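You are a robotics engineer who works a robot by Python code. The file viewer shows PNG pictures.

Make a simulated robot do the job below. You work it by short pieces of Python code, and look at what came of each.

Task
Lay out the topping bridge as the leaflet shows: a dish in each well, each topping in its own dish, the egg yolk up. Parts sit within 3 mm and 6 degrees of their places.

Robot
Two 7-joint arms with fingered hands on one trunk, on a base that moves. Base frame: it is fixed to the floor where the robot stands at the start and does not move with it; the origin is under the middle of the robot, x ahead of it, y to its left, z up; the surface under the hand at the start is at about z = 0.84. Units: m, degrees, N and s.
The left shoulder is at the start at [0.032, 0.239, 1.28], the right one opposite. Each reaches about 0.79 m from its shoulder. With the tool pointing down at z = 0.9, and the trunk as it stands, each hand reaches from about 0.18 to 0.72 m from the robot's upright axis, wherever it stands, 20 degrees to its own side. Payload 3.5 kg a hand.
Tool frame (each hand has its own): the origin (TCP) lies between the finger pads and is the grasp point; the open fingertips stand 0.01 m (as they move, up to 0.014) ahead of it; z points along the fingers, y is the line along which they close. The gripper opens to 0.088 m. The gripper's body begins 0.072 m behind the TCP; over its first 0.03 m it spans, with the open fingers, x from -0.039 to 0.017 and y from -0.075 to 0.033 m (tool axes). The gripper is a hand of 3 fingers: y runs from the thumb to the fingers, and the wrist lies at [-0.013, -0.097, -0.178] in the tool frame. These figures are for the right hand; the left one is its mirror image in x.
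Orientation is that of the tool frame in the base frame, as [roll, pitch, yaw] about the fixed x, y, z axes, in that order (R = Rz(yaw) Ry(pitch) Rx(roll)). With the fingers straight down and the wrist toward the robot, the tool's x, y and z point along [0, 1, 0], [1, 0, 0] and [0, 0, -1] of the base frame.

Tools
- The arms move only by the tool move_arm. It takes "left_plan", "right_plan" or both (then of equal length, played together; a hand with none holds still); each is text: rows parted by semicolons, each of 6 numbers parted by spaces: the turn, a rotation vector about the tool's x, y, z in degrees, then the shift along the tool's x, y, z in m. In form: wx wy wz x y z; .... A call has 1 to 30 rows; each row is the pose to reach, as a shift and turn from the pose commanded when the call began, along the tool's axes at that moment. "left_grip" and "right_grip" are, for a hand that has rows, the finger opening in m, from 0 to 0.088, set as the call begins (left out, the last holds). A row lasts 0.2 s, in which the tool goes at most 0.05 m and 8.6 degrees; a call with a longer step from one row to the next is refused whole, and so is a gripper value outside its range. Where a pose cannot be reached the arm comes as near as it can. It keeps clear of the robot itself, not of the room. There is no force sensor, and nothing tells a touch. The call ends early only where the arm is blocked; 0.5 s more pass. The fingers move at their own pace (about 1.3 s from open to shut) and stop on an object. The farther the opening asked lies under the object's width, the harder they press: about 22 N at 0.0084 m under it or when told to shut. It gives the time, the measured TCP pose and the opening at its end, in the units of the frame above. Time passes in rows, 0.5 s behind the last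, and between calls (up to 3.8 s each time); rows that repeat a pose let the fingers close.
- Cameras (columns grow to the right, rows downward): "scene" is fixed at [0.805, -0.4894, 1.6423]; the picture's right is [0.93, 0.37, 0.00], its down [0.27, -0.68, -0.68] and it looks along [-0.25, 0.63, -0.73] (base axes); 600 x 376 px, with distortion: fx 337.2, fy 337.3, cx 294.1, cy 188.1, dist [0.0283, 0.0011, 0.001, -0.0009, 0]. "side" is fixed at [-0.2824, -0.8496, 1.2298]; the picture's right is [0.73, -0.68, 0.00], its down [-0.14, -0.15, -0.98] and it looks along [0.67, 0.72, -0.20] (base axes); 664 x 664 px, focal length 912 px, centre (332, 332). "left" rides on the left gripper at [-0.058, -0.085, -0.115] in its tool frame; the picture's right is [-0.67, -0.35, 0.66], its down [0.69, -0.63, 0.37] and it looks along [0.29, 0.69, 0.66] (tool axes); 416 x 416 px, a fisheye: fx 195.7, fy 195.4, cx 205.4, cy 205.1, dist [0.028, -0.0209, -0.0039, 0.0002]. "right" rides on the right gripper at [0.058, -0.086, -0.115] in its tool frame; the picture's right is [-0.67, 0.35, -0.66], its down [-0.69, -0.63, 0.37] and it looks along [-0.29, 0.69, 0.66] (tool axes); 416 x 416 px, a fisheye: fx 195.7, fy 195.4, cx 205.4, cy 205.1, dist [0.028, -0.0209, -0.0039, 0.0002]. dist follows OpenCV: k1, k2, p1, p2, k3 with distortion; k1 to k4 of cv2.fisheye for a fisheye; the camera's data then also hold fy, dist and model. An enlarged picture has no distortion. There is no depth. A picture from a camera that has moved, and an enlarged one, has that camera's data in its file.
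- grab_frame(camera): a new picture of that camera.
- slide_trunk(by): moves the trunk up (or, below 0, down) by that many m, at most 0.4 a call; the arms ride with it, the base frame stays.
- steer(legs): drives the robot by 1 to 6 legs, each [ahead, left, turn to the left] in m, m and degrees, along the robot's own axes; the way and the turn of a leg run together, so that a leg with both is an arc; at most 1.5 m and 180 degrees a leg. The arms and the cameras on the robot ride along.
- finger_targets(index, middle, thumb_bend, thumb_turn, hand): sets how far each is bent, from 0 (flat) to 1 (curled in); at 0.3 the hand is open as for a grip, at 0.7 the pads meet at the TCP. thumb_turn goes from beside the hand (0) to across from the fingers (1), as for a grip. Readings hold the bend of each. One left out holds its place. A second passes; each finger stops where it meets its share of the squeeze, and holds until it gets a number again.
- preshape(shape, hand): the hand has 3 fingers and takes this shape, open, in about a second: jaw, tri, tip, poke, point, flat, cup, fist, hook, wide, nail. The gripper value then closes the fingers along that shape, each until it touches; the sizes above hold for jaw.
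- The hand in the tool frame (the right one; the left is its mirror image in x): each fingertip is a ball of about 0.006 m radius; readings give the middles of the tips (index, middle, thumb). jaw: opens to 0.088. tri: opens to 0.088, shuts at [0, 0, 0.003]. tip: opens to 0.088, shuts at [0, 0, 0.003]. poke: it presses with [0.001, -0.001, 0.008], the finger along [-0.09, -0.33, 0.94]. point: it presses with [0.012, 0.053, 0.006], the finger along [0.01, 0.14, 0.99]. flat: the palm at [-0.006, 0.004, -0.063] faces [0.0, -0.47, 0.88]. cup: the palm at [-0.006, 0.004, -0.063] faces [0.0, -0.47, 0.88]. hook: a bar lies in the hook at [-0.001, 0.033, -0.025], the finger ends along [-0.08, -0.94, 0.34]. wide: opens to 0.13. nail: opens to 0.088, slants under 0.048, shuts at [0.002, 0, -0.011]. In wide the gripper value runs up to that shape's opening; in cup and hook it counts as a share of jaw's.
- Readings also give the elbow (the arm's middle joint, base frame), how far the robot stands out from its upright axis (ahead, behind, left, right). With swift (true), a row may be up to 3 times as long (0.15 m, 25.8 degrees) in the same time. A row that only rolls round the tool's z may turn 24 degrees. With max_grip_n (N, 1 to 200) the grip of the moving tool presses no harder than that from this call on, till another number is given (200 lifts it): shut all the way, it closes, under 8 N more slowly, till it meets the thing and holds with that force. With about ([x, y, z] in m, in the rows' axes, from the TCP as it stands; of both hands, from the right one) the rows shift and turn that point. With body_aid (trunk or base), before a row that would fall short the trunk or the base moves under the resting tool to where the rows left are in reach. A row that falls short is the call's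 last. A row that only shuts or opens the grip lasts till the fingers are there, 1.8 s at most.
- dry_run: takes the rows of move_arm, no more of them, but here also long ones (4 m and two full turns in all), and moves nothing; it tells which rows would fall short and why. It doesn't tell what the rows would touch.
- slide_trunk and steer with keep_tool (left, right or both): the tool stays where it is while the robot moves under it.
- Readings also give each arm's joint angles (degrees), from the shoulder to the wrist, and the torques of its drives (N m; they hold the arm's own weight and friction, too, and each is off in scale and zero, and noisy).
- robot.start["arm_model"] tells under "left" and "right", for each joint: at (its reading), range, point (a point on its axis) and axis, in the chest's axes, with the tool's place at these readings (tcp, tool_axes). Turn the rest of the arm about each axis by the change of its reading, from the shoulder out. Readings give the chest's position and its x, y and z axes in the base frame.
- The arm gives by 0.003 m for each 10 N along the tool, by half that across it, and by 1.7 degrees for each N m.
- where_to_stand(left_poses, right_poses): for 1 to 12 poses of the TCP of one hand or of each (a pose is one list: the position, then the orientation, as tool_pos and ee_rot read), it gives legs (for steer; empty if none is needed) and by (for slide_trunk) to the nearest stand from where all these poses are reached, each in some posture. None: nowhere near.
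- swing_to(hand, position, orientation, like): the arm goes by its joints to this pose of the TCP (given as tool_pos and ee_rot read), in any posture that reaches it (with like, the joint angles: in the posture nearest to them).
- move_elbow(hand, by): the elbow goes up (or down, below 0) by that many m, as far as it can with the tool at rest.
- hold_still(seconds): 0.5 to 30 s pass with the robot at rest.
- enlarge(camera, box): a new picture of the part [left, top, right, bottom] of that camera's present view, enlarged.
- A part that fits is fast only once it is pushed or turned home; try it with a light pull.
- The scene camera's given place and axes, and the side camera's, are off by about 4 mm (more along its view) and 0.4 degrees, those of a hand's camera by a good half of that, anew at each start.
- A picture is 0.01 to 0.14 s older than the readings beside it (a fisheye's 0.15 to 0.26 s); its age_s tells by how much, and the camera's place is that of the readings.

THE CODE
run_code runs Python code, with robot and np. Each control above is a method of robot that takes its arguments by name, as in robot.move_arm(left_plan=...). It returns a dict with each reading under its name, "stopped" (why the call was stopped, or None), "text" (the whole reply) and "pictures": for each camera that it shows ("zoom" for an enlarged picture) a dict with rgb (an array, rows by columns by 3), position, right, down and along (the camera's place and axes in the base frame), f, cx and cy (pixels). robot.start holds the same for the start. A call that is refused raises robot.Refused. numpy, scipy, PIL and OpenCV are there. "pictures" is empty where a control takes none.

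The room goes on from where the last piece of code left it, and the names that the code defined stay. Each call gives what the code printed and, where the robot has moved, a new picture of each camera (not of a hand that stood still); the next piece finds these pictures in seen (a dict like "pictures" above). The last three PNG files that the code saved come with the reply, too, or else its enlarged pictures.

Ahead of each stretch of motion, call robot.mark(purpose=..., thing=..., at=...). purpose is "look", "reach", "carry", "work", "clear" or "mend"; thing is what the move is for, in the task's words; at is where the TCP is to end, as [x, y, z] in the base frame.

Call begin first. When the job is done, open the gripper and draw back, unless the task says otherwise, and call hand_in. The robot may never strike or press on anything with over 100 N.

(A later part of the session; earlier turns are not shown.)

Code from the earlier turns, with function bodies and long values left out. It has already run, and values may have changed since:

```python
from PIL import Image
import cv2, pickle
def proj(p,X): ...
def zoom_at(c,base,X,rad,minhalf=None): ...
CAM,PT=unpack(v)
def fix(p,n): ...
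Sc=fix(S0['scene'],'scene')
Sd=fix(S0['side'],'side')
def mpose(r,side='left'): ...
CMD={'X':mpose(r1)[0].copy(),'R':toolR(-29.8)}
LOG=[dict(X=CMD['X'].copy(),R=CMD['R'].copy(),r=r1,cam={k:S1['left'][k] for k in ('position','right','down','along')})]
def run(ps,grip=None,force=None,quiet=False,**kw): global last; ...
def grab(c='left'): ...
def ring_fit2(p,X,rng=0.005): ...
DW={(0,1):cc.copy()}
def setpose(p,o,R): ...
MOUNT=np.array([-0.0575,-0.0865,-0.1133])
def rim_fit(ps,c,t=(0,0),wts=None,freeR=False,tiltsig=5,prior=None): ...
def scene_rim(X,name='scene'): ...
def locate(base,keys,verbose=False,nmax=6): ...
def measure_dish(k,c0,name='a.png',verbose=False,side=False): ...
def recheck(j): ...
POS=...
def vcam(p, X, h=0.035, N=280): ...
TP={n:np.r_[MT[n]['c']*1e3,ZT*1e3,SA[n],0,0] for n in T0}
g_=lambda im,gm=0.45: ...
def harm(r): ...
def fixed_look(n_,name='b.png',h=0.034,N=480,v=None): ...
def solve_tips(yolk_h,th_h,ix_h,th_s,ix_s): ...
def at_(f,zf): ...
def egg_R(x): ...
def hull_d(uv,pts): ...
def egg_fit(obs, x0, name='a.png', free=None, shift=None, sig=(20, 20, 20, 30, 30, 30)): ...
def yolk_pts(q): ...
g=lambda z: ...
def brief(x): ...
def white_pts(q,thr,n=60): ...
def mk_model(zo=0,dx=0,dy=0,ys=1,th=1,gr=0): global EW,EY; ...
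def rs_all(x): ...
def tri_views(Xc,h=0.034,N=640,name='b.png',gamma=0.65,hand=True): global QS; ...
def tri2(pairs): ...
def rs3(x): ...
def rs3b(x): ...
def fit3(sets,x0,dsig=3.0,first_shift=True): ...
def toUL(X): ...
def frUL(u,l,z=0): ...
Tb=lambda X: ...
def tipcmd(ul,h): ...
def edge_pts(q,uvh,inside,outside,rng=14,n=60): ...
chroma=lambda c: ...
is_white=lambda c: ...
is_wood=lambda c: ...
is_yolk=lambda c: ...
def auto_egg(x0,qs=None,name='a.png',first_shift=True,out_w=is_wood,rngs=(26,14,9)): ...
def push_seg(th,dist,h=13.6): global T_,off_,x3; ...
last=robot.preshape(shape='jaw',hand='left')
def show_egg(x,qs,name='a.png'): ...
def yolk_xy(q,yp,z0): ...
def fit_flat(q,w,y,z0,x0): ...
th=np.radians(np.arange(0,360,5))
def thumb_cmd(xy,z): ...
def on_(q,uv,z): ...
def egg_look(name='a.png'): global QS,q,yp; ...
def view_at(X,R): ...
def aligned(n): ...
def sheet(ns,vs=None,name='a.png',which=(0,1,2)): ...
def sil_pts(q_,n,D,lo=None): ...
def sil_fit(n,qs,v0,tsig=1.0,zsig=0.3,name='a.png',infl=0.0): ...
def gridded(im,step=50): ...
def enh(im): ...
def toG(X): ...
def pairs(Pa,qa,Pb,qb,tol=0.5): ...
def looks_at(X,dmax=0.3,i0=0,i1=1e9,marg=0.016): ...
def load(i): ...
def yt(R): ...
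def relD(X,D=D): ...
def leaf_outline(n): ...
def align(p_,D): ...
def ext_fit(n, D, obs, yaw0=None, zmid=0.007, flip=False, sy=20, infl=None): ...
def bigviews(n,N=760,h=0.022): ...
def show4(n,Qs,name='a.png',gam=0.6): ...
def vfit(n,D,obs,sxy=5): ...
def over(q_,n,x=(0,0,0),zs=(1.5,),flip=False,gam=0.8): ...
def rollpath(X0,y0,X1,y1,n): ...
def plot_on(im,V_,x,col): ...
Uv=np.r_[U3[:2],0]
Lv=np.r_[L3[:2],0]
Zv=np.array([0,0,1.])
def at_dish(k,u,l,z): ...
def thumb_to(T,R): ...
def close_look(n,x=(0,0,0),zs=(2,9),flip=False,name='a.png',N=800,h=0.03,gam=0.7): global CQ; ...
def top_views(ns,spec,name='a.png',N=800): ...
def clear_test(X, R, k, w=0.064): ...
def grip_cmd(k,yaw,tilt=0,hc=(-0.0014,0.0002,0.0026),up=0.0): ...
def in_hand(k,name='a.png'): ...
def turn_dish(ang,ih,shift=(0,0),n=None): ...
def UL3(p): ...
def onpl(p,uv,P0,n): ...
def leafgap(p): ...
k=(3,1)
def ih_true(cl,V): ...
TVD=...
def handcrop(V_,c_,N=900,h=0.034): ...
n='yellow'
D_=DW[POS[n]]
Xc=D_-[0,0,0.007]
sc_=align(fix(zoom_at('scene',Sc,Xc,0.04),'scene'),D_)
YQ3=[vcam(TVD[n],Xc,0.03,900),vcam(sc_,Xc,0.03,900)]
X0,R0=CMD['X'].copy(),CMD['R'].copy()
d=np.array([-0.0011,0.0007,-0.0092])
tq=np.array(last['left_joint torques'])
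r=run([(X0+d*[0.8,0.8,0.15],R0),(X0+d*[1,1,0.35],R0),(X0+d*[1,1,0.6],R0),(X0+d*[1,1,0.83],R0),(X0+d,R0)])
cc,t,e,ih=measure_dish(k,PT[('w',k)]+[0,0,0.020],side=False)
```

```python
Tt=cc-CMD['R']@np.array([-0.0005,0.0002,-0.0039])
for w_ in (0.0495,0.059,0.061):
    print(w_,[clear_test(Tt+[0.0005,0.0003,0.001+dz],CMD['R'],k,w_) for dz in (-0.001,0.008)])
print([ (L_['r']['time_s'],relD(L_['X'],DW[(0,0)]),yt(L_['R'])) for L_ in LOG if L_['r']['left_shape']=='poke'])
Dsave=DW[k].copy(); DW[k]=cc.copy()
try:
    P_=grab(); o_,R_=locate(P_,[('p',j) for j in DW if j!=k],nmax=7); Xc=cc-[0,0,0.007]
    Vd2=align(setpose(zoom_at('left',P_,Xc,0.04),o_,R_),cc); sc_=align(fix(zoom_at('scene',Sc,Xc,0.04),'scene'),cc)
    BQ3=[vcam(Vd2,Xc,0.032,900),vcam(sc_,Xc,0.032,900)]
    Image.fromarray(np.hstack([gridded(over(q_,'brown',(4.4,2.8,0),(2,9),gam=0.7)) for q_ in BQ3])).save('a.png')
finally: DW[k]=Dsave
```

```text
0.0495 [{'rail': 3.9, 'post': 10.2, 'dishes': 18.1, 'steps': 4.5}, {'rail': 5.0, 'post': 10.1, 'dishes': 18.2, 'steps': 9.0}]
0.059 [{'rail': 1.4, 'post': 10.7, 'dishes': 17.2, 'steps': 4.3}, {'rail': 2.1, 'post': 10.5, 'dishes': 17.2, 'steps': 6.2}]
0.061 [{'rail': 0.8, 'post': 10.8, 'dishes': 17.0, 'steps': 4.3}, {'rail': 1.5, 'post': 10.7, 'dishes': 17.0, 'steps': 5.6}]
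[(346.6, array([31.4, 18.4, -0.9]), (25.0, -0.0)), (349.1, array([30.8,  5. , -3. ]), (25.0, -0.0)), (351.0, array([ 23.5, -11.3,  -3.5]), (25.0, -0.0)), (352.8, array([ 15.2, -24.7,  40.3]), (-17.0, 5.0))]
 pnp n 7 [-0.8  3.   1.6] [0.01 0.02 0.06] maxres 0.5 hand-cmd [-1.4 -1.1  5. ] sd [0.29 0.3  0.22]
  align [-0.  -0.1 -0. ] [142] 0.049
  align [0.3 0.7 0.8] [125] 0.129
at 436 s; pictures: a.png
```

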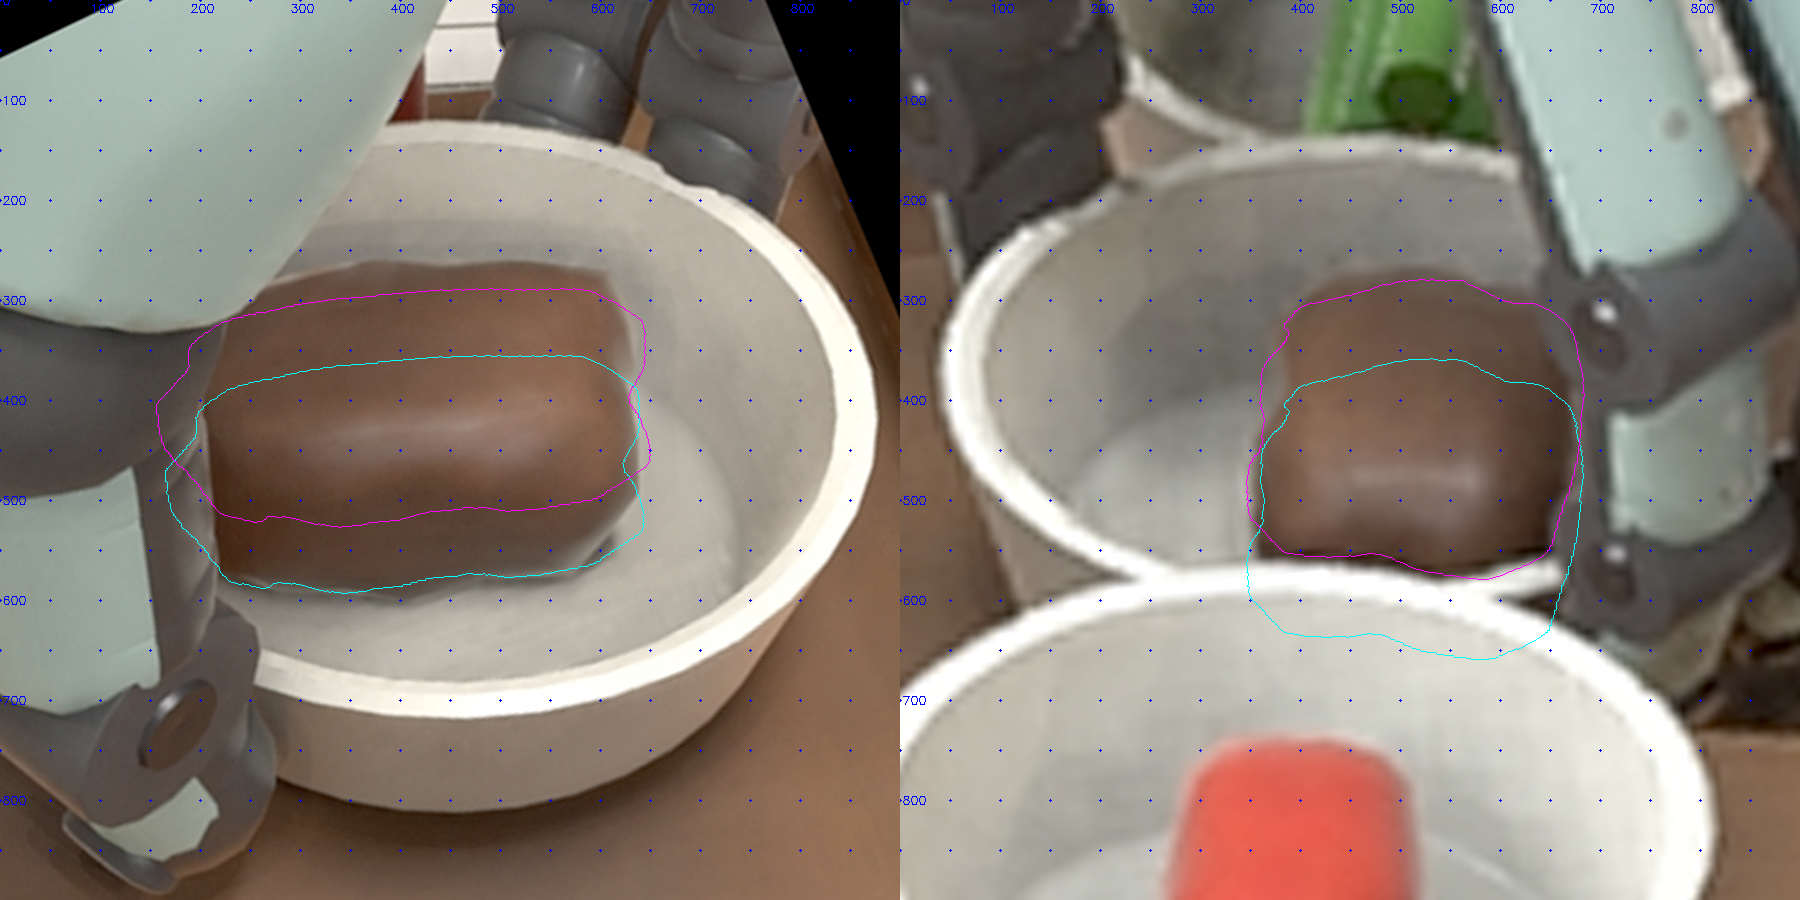

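```python
X0,R0=CMD['X'].copy(),CMD['R'].copy(); X1=X0+[0.0003,0,-0.0008]
robot.mark(purpose='clear',thing="the brown topping's dish, let go in its well",at=(X1+[0,0,0.024]).tolist())
r=run([(X1,R0)]*2,grip=0.060)
DW[k]=np.r_[cc[:2],DW[k][2]]
cl,ih,V=in_hand(k); print(r['left_fingertips'])
```

```text
t 436.9 rows 2 cmd [0.5722 0.5364 0.8904] err mm [-1.4 -2.6  3. ] deg [0.1  0.17 0.1 ] w 0.0611 q [-36.3, 38.9, 73.5, 64.6, 113.5, -94.2, -41.3] elbow [0.2667, 0.4092, 1.0656]
 pnp n 7 [-1.7  1.2 -0.4] [0.06 0.04 0.1 ] maxres 0.8 hand-cmd [-1.5 -1.1  3.5] sd [0.29 0.31 0.23]
 dish moved (U,L,z) [ 0.5 -0.5 -0.3] tilt [-0. -0.] [147] 0.047 in tool [ 0.5  1.4 -2.5] off grip centre [-1.7  0.7 -1.7]
[[-0.0053, 0.0364, 0.0041], [0.0088, 0.0344, 0.0033], [0.0004, -0.036, 0.0029]]
at 437 s; pictures: scene, left, side, a.png
```

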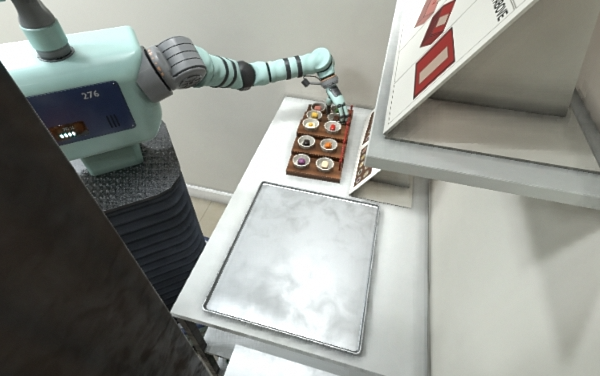

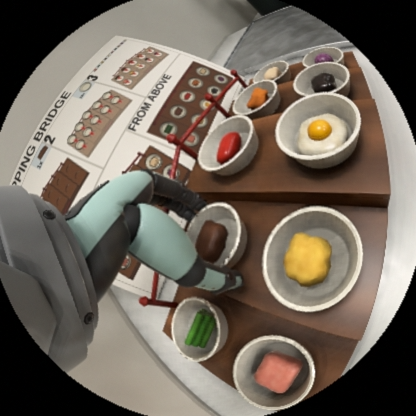

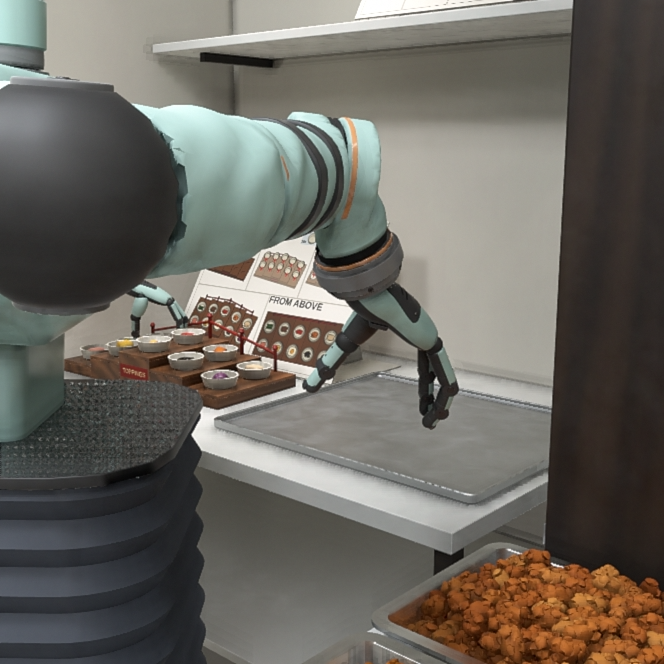

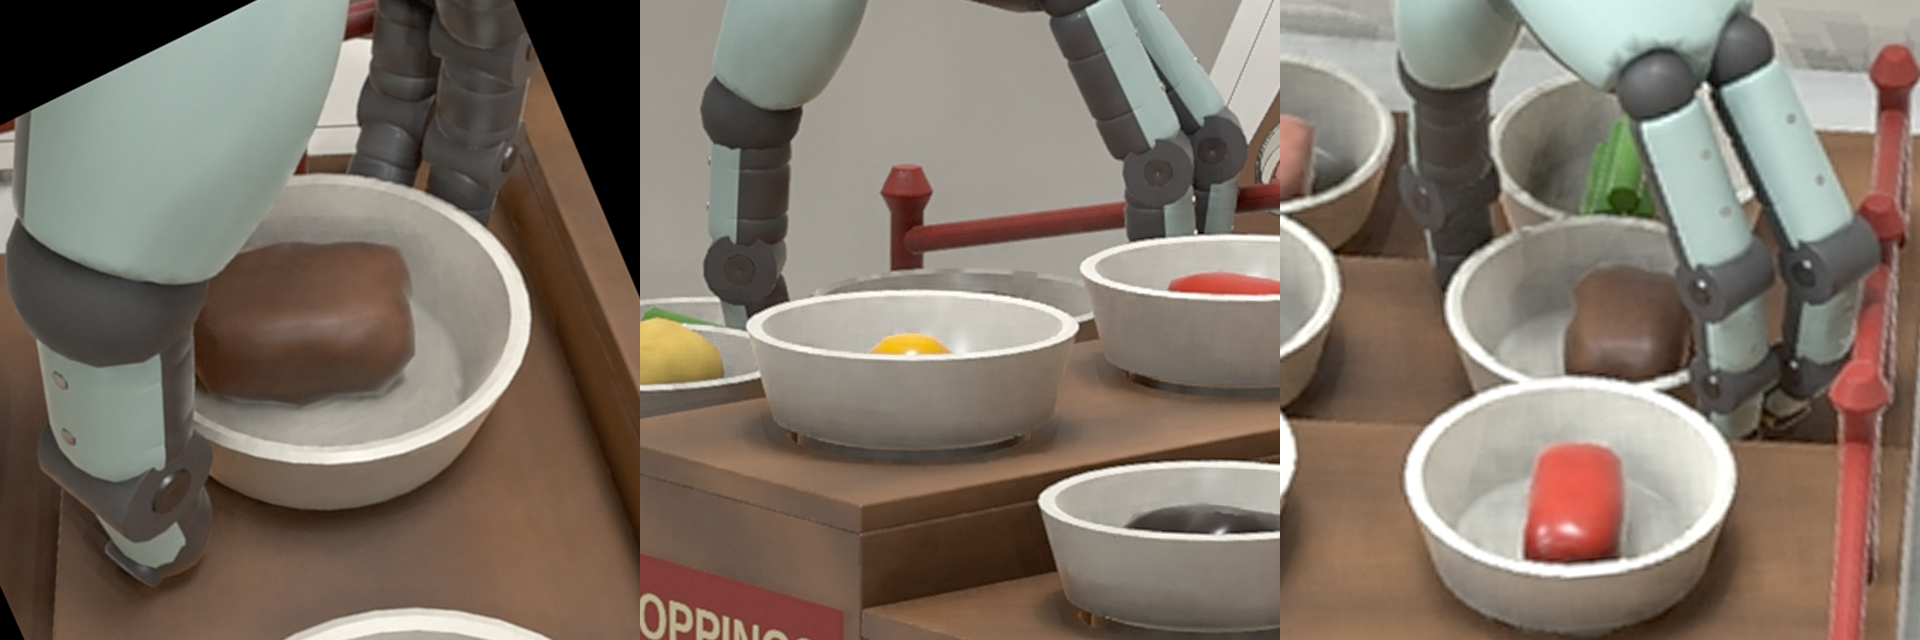

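```python
for j in [(0,0),(0,1),(1,0),(1,1),(2,0),(2,1),(3,0),(4,0)]:
    c2,t_,inf=scene_rim(DW[j]); print(j,relD(c2,DW[j]),t_.round(1),inf['n'],inf['med'])
print(last['left_joint torques'],LOG[-2]['r']['left_joint torques'],last['left_bend'])
Xc=at_dish(k,46,-20,14)
q1=vcam(fix(zoom_at('scene',Sc,Xc,0.03),'scene'),Xc,0.028,700); q2=vcam(fix(zoom_at('side',Sd,Xc,0.03),'side'),Xc,0.028,700)
Image.fromarray(np.hstack([g_(q1['rgb'],0.6),g_(q2['rgb'],0.6)])).save('a.png')
```

```text
(0, 0) [0. 0. 0.] [ 0.1 -0.1] [238] 0.097
(0, 1) [-0. -0.  0.] [0.1 0.2] [238] 0.099
(1, 0) [ 0.  -0.1 -0. ] [0.2 0. ] [235] 0.086
(1, 1) [-0. -0.  0.] [ 0.1 -0. ] [237] 0.097
(2, 0) [-0. -0. -0.] [0.2 0.1] [220] 0.13
(2, 1) [-0.1 -0.1  0. ] [0.2 0.1] [237] 0.135
(3, 0) [0. 0. 0.] [0. 0.] [212] 0.106
(4, 0) [0.1 0.  0. ] [-0.1  0. ] [178] 0.145
[-7.35, 10.73, 4.11, 3.85, 0.76, 0.51, 0.0] [-7.29, 10.34, 4.08, 3.48, 0.59, 0.25, -0.01] [0.43, 0.43, 0.42, 0.99]
at 437 s; pictures: a.png
```

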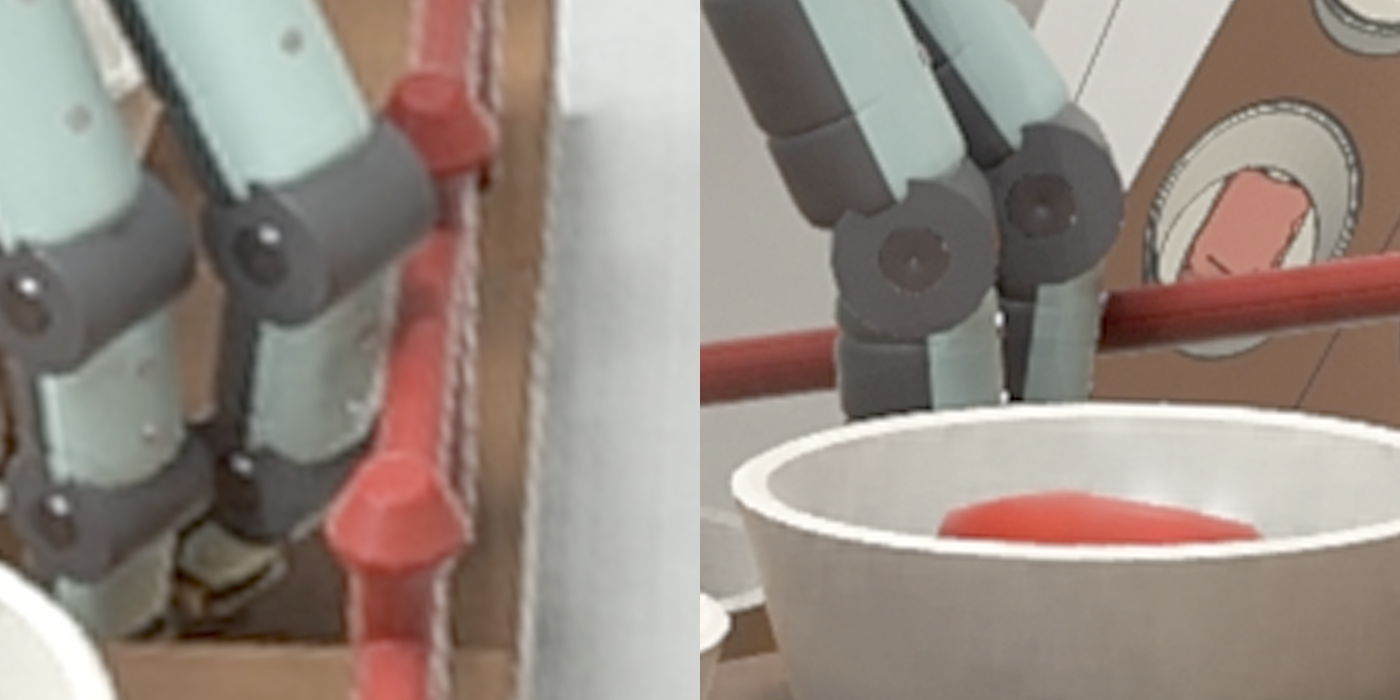

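```python
X0,R0=CMD['X'].copy(),CMD['R'].copy()
ps=[(X0+(u*Uv+l*Lv+z*Zv)*1e-3,R0) for u,l,z in ((-0.5,0,2.5),(-1.0,0,7),(-2.5,0.5,14),(-3.5,2,22),(-3,3.5,27))]
r=run(ps); print(r['left_fingertips'])
recheck(k)
for j in [(2,0),(2,1),(3,0),(4,0)]:
    c2,t_,inf=scene_rim(DW[j]); print(j,relD(c2,DW[j]),t_.round(1),inf['n'],inf['med'])
cl,ih,V=in_hand(k)
```

```text
t 438.3 rows 5 cmd [0.5688 0.5394 0.9174] err mm [-2.  -2.6  2.7] deg [ 0.2   0.34 -0.  ] w 0.0611 q [-39.4, 39.8, 74.4, 67.3, 116.5, -95.8, -37.8] elbow [0.2616, 0.4205, 1.0793]
[[-0.0053, 0.0364, 0.0041], [0.0098, 0.0357, 0.0034], [0.0004, -0.036, 0.0029]]
placed (3, 1) [-0.7 -0.5 19.7] [ 0.2 -0.2] [170] 0.127
(2, 0) [-0. -0.  0.] [ 0.2 -0. ] [221] 0.125
(2, 1) [-0.1 -0.1  0. ] [0.3 0.1] [237] 0.134
(3, 0) [0. 0. 0.] [0.1 0. ] [212] 0.105
(4, 0) [0.1 0.  0. ] [-0.2  0. ] [181] 0.141
 pnp n 7 [-1.2  0.  -1. ] [0.04 0.03 0.04] maxres 0.6 hand-cmd [-0.4 -2.3  2. ] sd [0.34 0.35 0.26]
 dish moved (U,L,z) [ 0.  -0.1 -0.1] tilt [0. 0.] [186] 0.044 in tool [-0.1  2.8 22.8] off grip centre [-2.3  2.1 23.6]
at 438 s; pictures: scene, left, side, a.png
```

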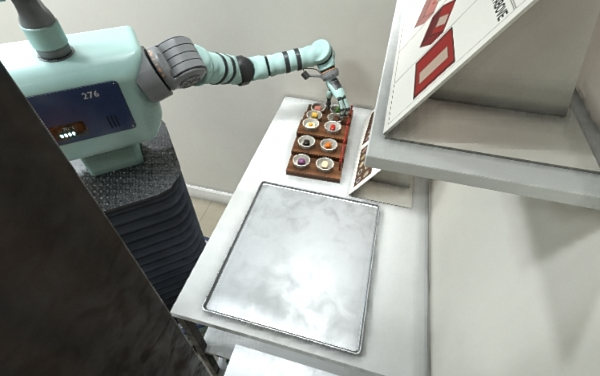

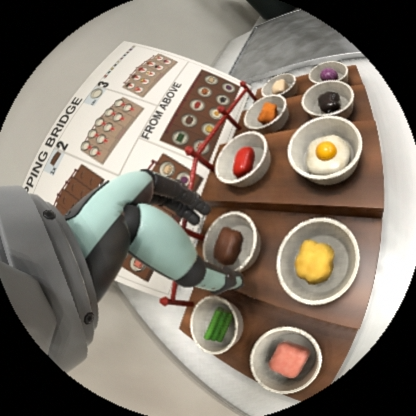

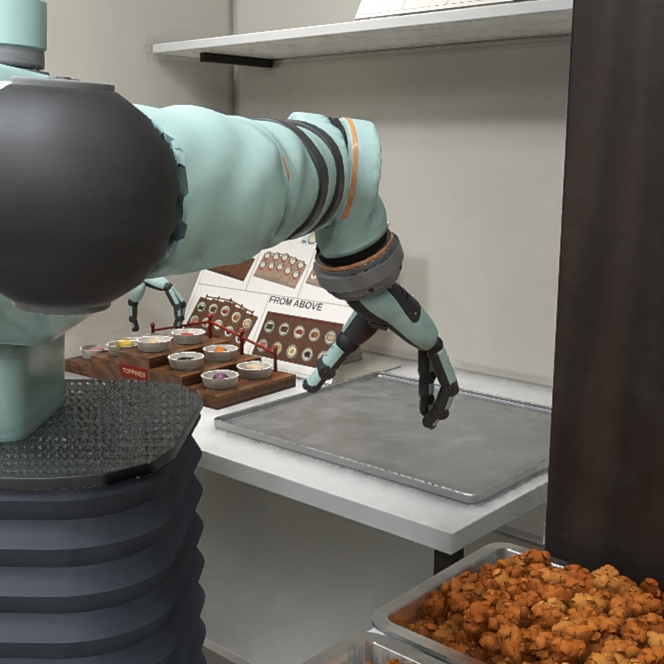

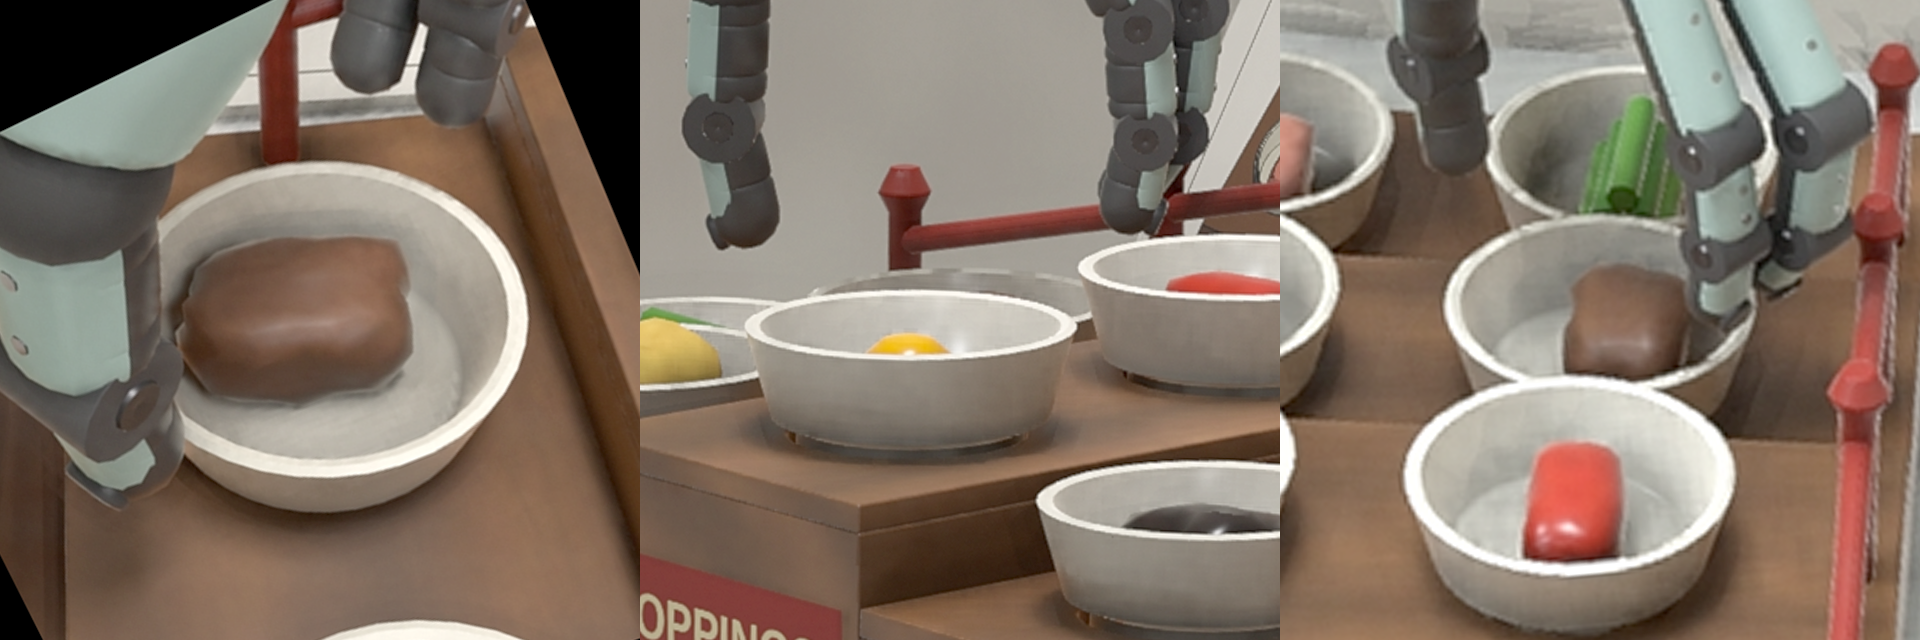

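```python
robot.mark(purpose='mend',thing="the brown topping, pushed back to the middle of its dish",at=at_dish(k,15,9,4).tolist())
r=robot.preshape(shape='poke',hand='left'); last=r; print(r['left_fingertips'],r['left_tool_pos'],r['stopped'])
def poke_look(n,x=(0,0,0),zs=(2,9),name='a.png',N=800,h=0.034,gam=0.7,tipoff=(0.0011,0.0006,0.0022)):
    global PQ,PV,PT_
    k=POS[n]; D_=DW[k]; Xc=D_+[0,0,0.0]
    P_=grab(); o_,R_=locate(P_,[('p',j) for j in DW if j!=k],nmax=7)
    V=setpose(zoom_at('left',P_,Xc,h+0.012),o_,R_); PV=V
    c,s=ring_fit2(V,D_,0.003); cl,t,inf=rim_fit([V],c)
    print(' dish (U,L,z)',relD(cl,D_),'tilt',t.round(1),inf['n'],inf['med'])
    Rm=mpose(last)[1]; T=o_+Rm@(np.array(last['left_fingertips'][0])+np.array(tipoff)-MOUNT); PT_=T
    print(' tip (from hand camera)',relD(T,D_),' tip(cmd)',relD(CMD['X']+CMD['R']@np.array(last['left_fingertips'][0]),D_))
    PQ=[vcam(V,Xc,h,N),vcam(fix(zoom_at('scene',Sc,Xc,h+0.008),'scene'),Xc,h,N),vcam(fix(zoom_at('side',Sd,Xc,h+0.008),'side'),Xc,h,N)]
    ims=[]
    for q_ in PQ:
        im=over(q_,n,x,zs,False,gam)
        for u_ in proj(q_,D_+0.0264*np.c_[np.cos(th),np.sin(th),0*th]): cv2.circle(im,tuple(int(round(x_)) for x_ in u_),1,(255,0,255),-1)
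        u_=proj(q_,T[None])[0]; cv2.circle(im,(int(u_[0]),int(u_[1])),int(q_['f']*0.0058/np.linalg.norm(T-q_['position'])),(0,255,0),1)
        ims.append(gridded(im))
    Image.fromarray(np.hstack(ims[:2])).save(name); Image.fromarray(ims[2]).save('b.png')
    return T
T=poke_look('brown',(4.2,3.3,0))
```

```text
[[-0.0008, 0.0064, 0.0045], [0.0078, -0.0035, -0.0352], [-0.0099, 0.0017, -0.0304]] [0.5668, 0.5368, 0.9198] None
 pnp n 7 [-11.8  -2.8   0.9] [1.27 0.73 1.29] maxres 1.3 hand-cmd [-11.   -5.1   3.4] sd [0.59 0.39 0.43]
 dish (U,L,z) [ 0.7 -0.4 -0.2] tilt [-0.1  0.1] [194] 0.039
 tip (from hand camera) [-8.6 -2.7 17.1]  tip(cmd) [ 2.4 -0.1 16.4]
at 440 s; pictures: scene, left, side, a.png, b.png
```

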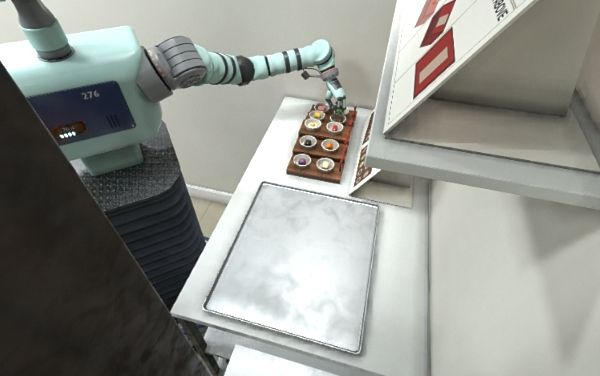

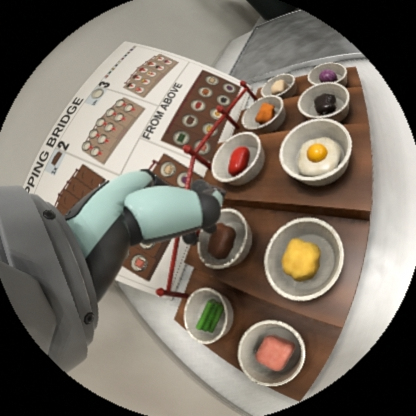

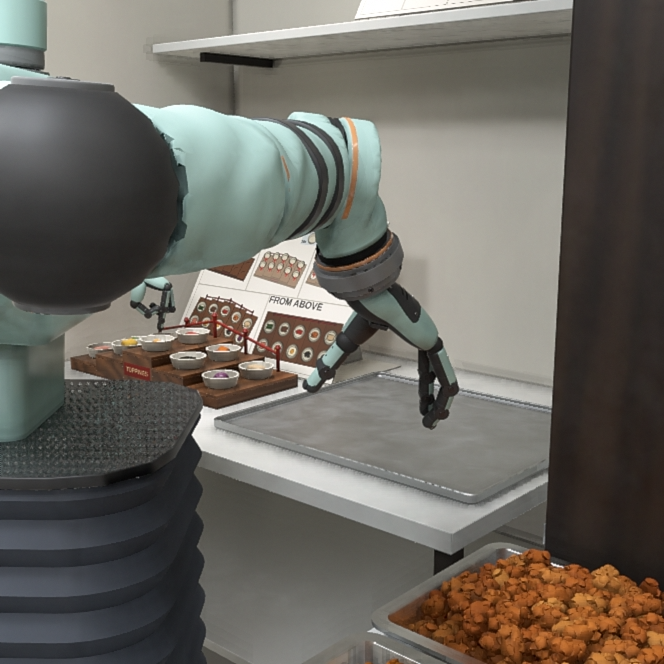

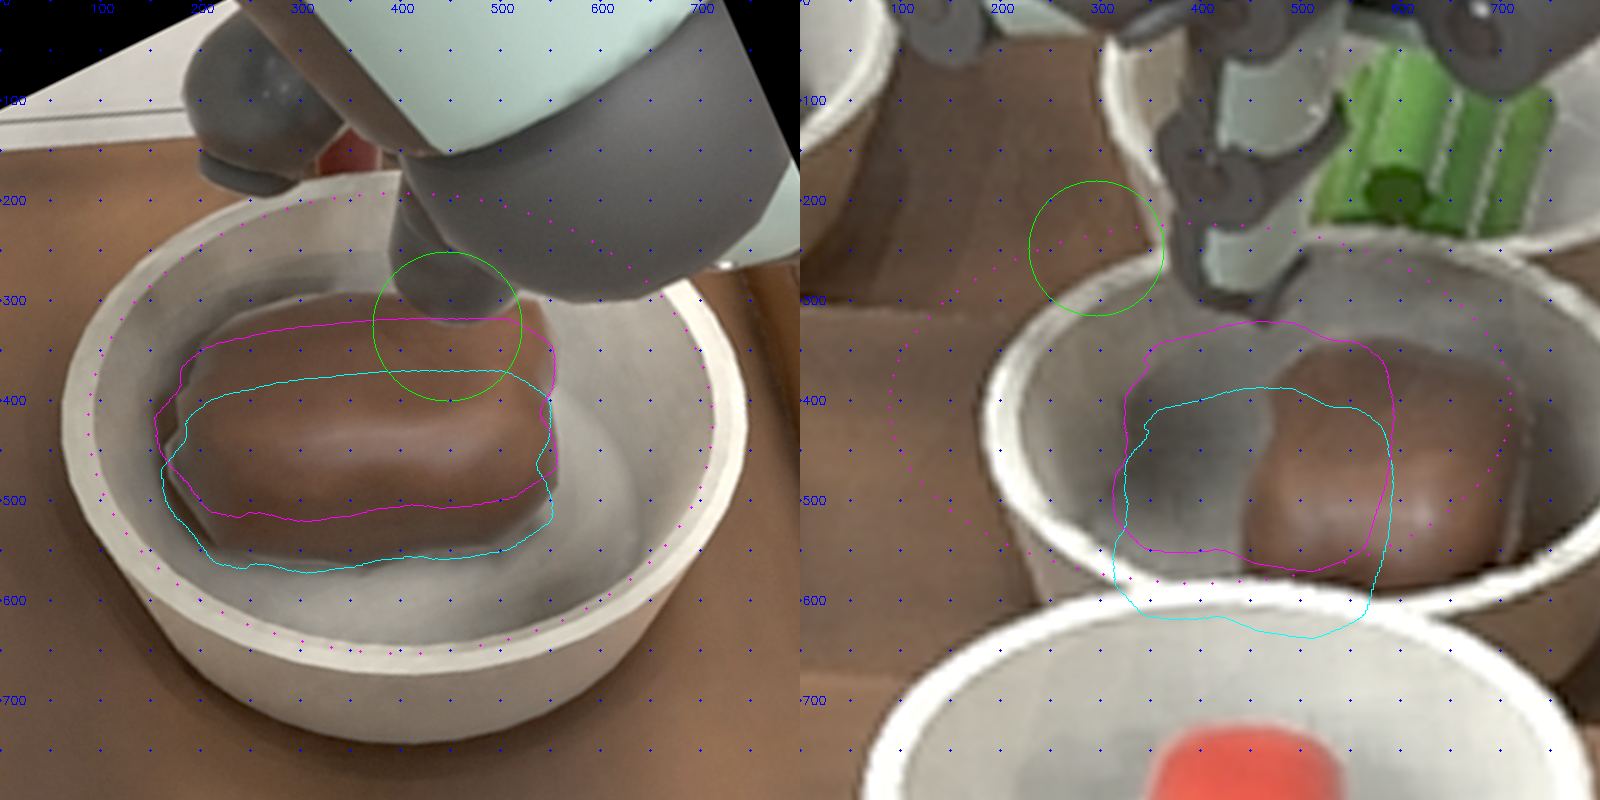

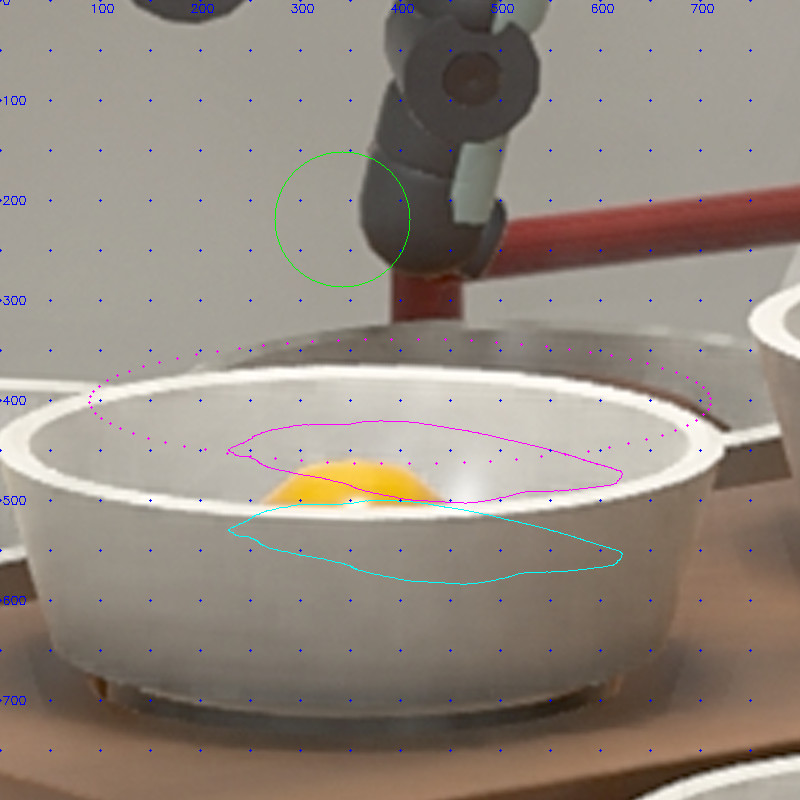

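```python
print(last['text'][:1500])
z1_=robot.enlarge(camera='scene',box=[265,85,385,195])['pictures']['zoom']
z2_=robot.enlarge(camera='side',box=[55,265,315,425])['pictures']['zoom']
Image.fromarray(cv2.resize(z1_['rgb'],None,fx=2.6,fy=2.6,interpolation=cv2.INTER_CUBIC)).save('a.png'); Image.fromarray(cv2.resize(z2_['rgb'],None,fx=2.2,fy=2.2,interpolation=cv2.INTER_CUBIC)).save('b.png')
```

```text
time_s: 439.9
left_tool_pos: [0.5668, 0.5368, 0.9198]
left_ee_rot: [177.3, 0.1, 59.6]
left_width: 0.0001
left_shape: poke
left_bend: [0.65, 0.9, 1.0, 0.92]
left_fingertips: [[-0.0008, 0.0064, 0.0045], [0.0078, -0.0035, -0.0352], [-0.0099, 0.0017, -0.0304]]
left_joint angles: [-39.3, 39.8, 74.4, 67.3, 116.4, -95.8, -37.8]
left_joint torques: [-7.86, 10.62, 4.15, 3.07, 0.44, 0.25, -0.04]
left_elbow: [0.2616, 0.4205, 1.0793]
right_tool_pos: [0.2264, -0.3433, 1.0308]
right_ee_rot: [-163.3, -19.8, 50.7]
right_width: 0.088
right_shape: jaw
right_bend: [0.3, 0.3, 0.3, 0.97]
right_fingertips: [[0.0051, 0.0493, 0.0022], [-0.0092, 0.05, 0.0032], [-0.0008, -0.0503, 0.001]]
right_joint angles: [57.6, 74.1, -53.3, 138.5, 93.5, -78.4, 100.3]
right_joint torques: [8.5, 4.95, 5.1, 0.28, -0.13, 0.22, -0.01]
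right_elbow: [-0.1132, -0.5062, 1.2133]
trunk travel left (down, up): [-0.301, 0.154]
robot x, y, heading: [0.0736, -0.0063, -43.4]
stands out: [0.415, 0.26, 0.778, 0.552]
chest position: [0.0669, 0.0008, 1.2262]
chest axes: [[0.7218, -0.6892, -0.0639], [0.6905, 0.7233, -0.001], [0.0469, -0.0434, 0.998]]
at 440 s; pictures: a.png, b.png
```

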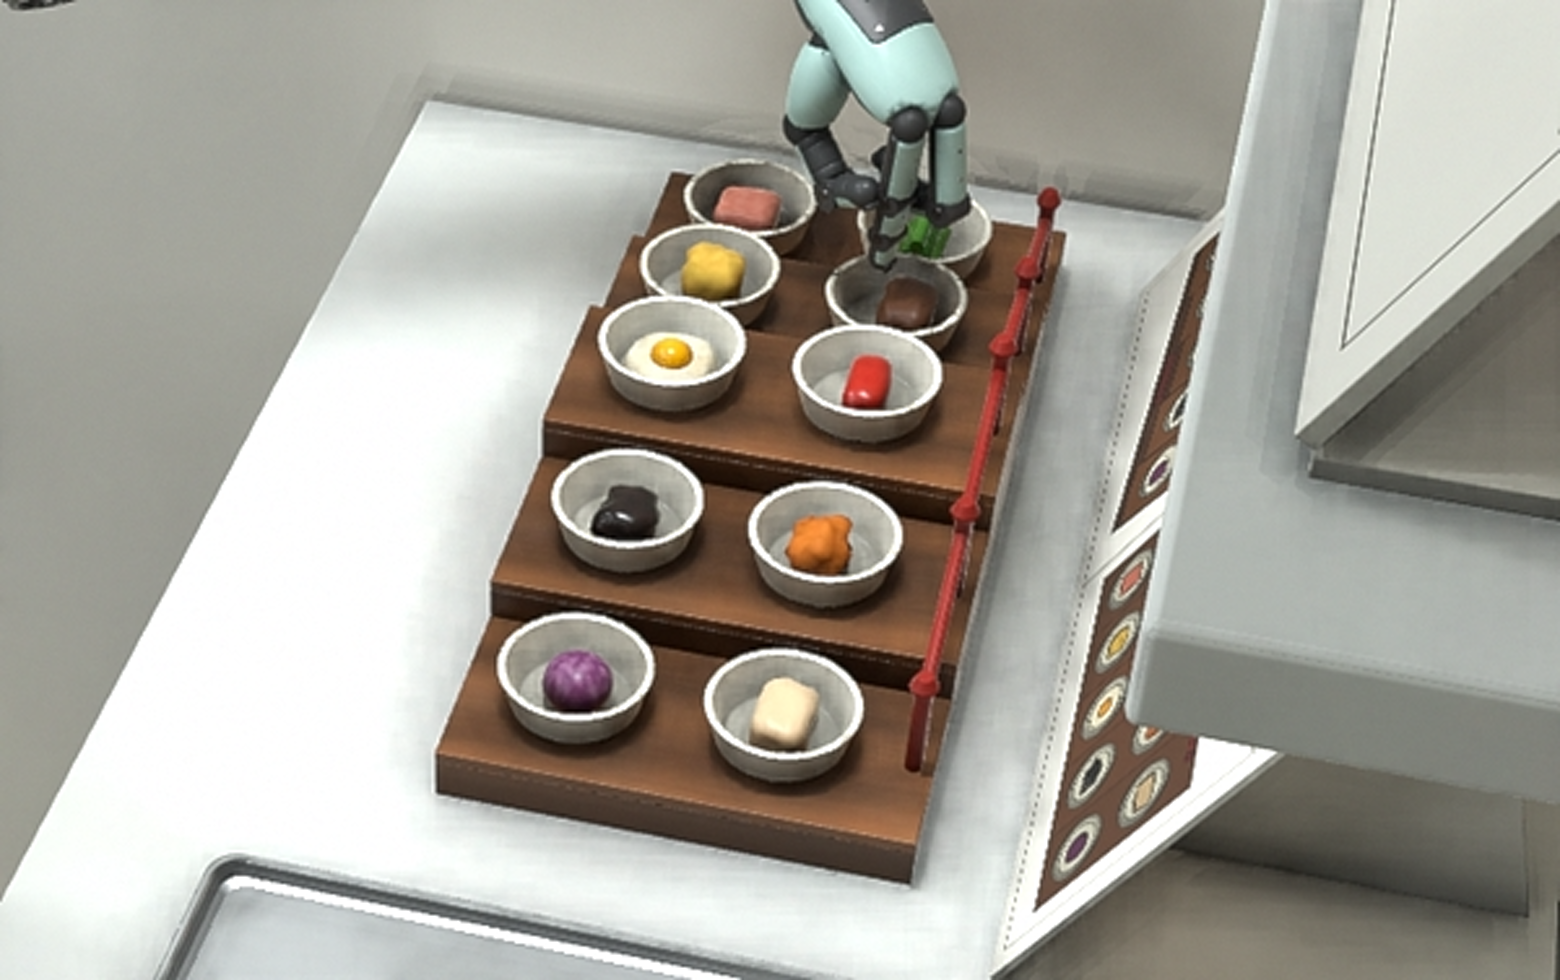

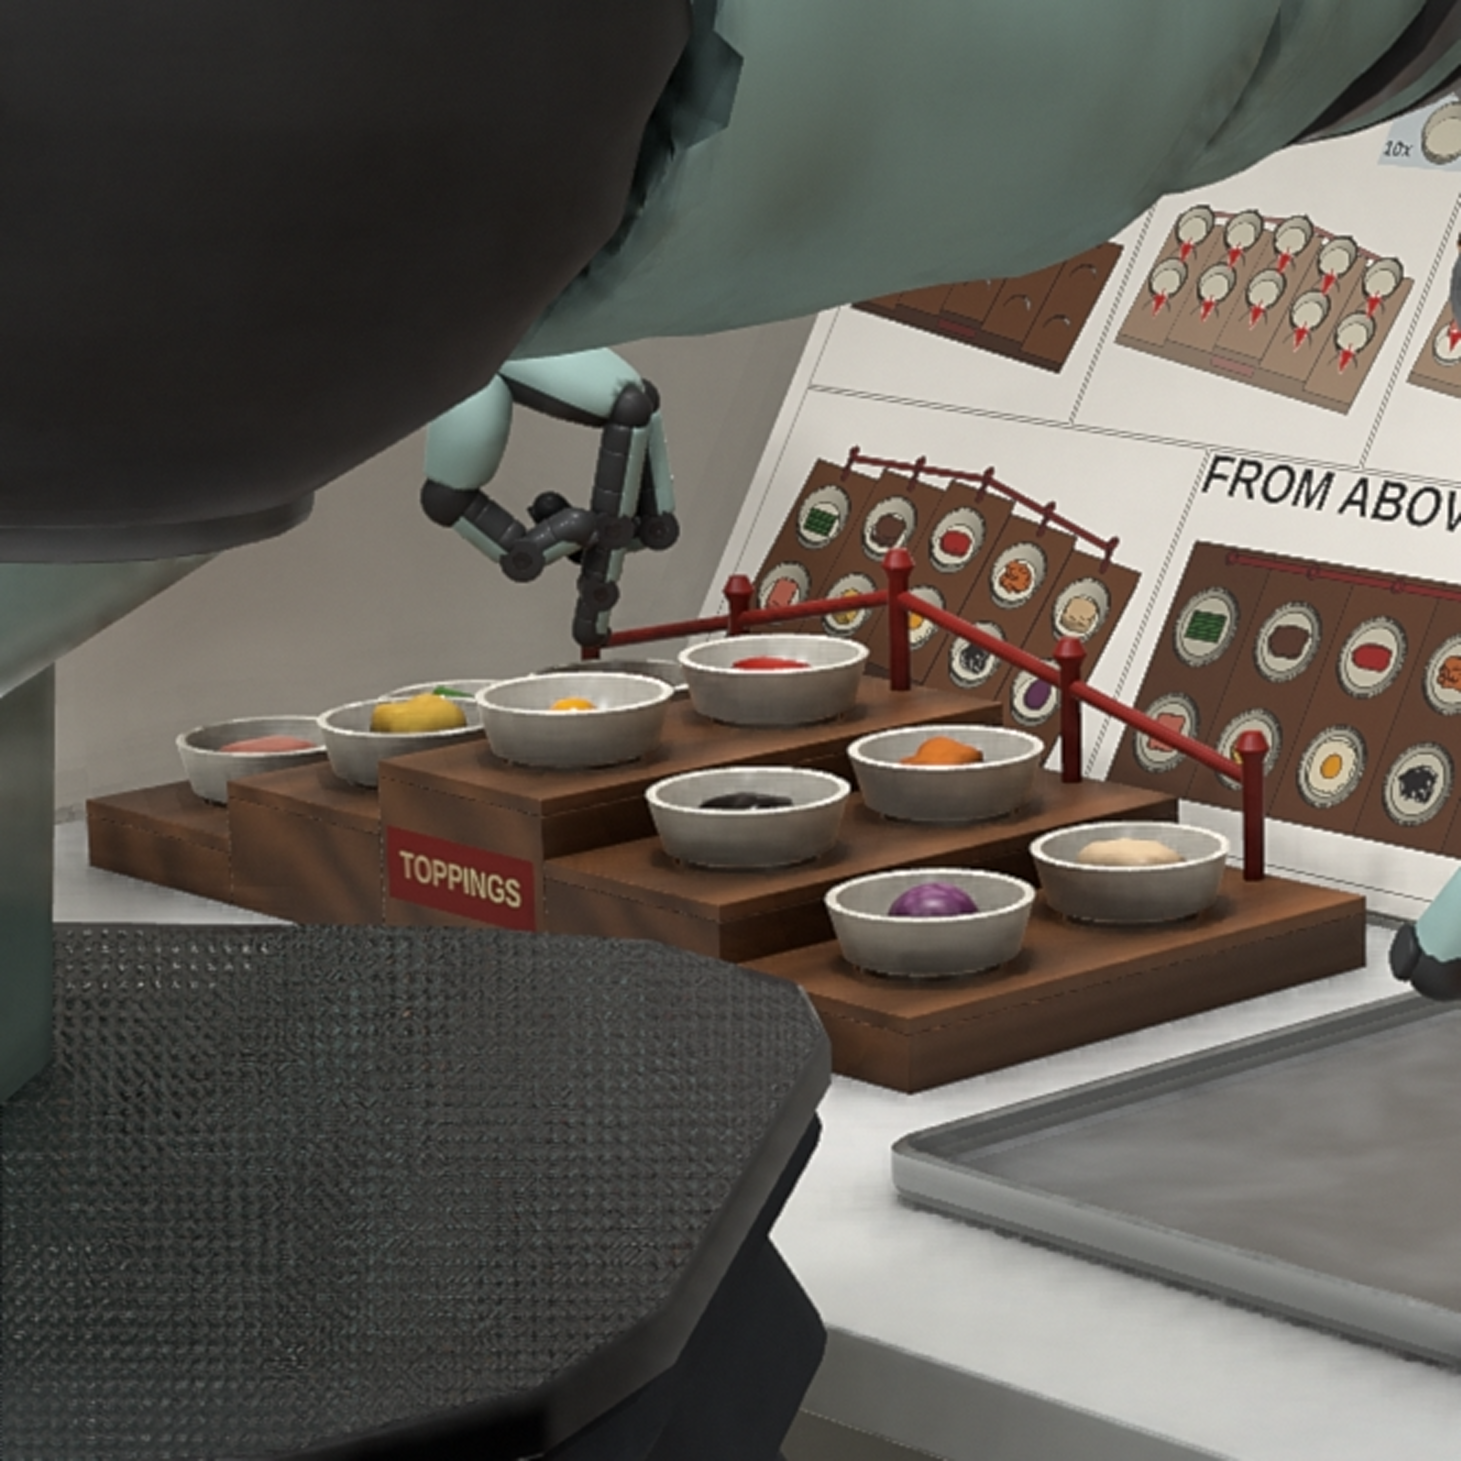

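```python
DW_b={j:DW[j].copy() for j in DW}; PT_b={j:np.array(PT[j]).copy() for j in PT}
NEW={}
for j in DW:
    g0=DW[j]+Uv*(0.003+0.0022*j[0])
    z=fix(zoom_at('scene',Sc,g0,0.05),'scene'); c,s=ring_fit2(z,g0,0.008); c_,t_,inf=rim_fit([z],c)
    d=c_-z['position']; c2=z['position']+d*(DW[j][2]-z['position'][2])/d[2]
    zz=fix(zoom_at('side',Sd,c2,0.05),'side')
    try:
        c3,t3,inf3=rim_fit([z,zz],c2); ss=f"both {relD(c3,DW[j])} {t3.round(1)} {inf3['n']} {inf3['med']}"
    except Exception as ex: ss=str(ex)
    NEW[j]=(c2,inf); print(j,relD(c2,DW[j]),t_.round(1),inf['n'],inf['med'],ss)
```

```text
(0, 1) [ 2.2 -1.9  0. ] [0.  0.1] [240] 0.102 both [ 2.2 -1.8 -0.1] [ 0.1 -0. ] [240, 213] 0.08
(4, 1) [14.6 -2.8 -0. ] [-0.3 -0.1] [107] 0.142 both [14.6 -3.   0.2] [-0.  -0.1] [106, 53] 0.102
(4, 0) [14.   0.7  0. ] [0.2 0.2] [187] 0.135 both [14.   0.9 -0.1] [-0.1  0. ] [188, 118] 0.098
(3, 1) [11.1 -2.2  0. ] [0.3 0. ] [182] 0.104 both [11.  -1.9 -0.2] [0.3 0. ] [181, 32] 0.105
(3, 0) [10.6  0.9  0. ] [ 0.3 -0.1] [214] 0.107 both [10.6  1.  -0.1] [ 0.1 -0. ] [213, 134] 0.091
(2, 1) [ 7.7 -2.2  0. ] [0.2 0. ] [226] 0.1 both [ 7.6 -2.  -0.1] [ 0.2 -0. ] [228, 197] 0.083
(2, 0) [7.7 0.6 0. ] [0.1 0.2] [216] 0.127 both [ 7.6  0.8 -0.1] [ 0.2 -0. ] [219, 204] 0.095
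(1, 1) [ 5.1 -1.9 -0. ] [ 0.1 -0.1] [236] 0.09 both [ 5.1 -1.8 -0.1] [ 0.1 -0. ] [236, 207] 0.078
(1, 0) [ 5.   0.7 -0. ] [-0.   0.1] [235] 0.116 both [ 5.   0.8 -0.1] [ 0.1 -0. ] [237, 207] 0.086
(0, 0) [2.3 1.  0. ] [0.2 0.1] [237] 0.087 both [ 2.3  1.2 -0.1] [0.1 0. ] [238, 216] 0.074
at 440 s; pictures: 2518_zoom.png, 2519_zoom.png, 2520_zoom.png
```

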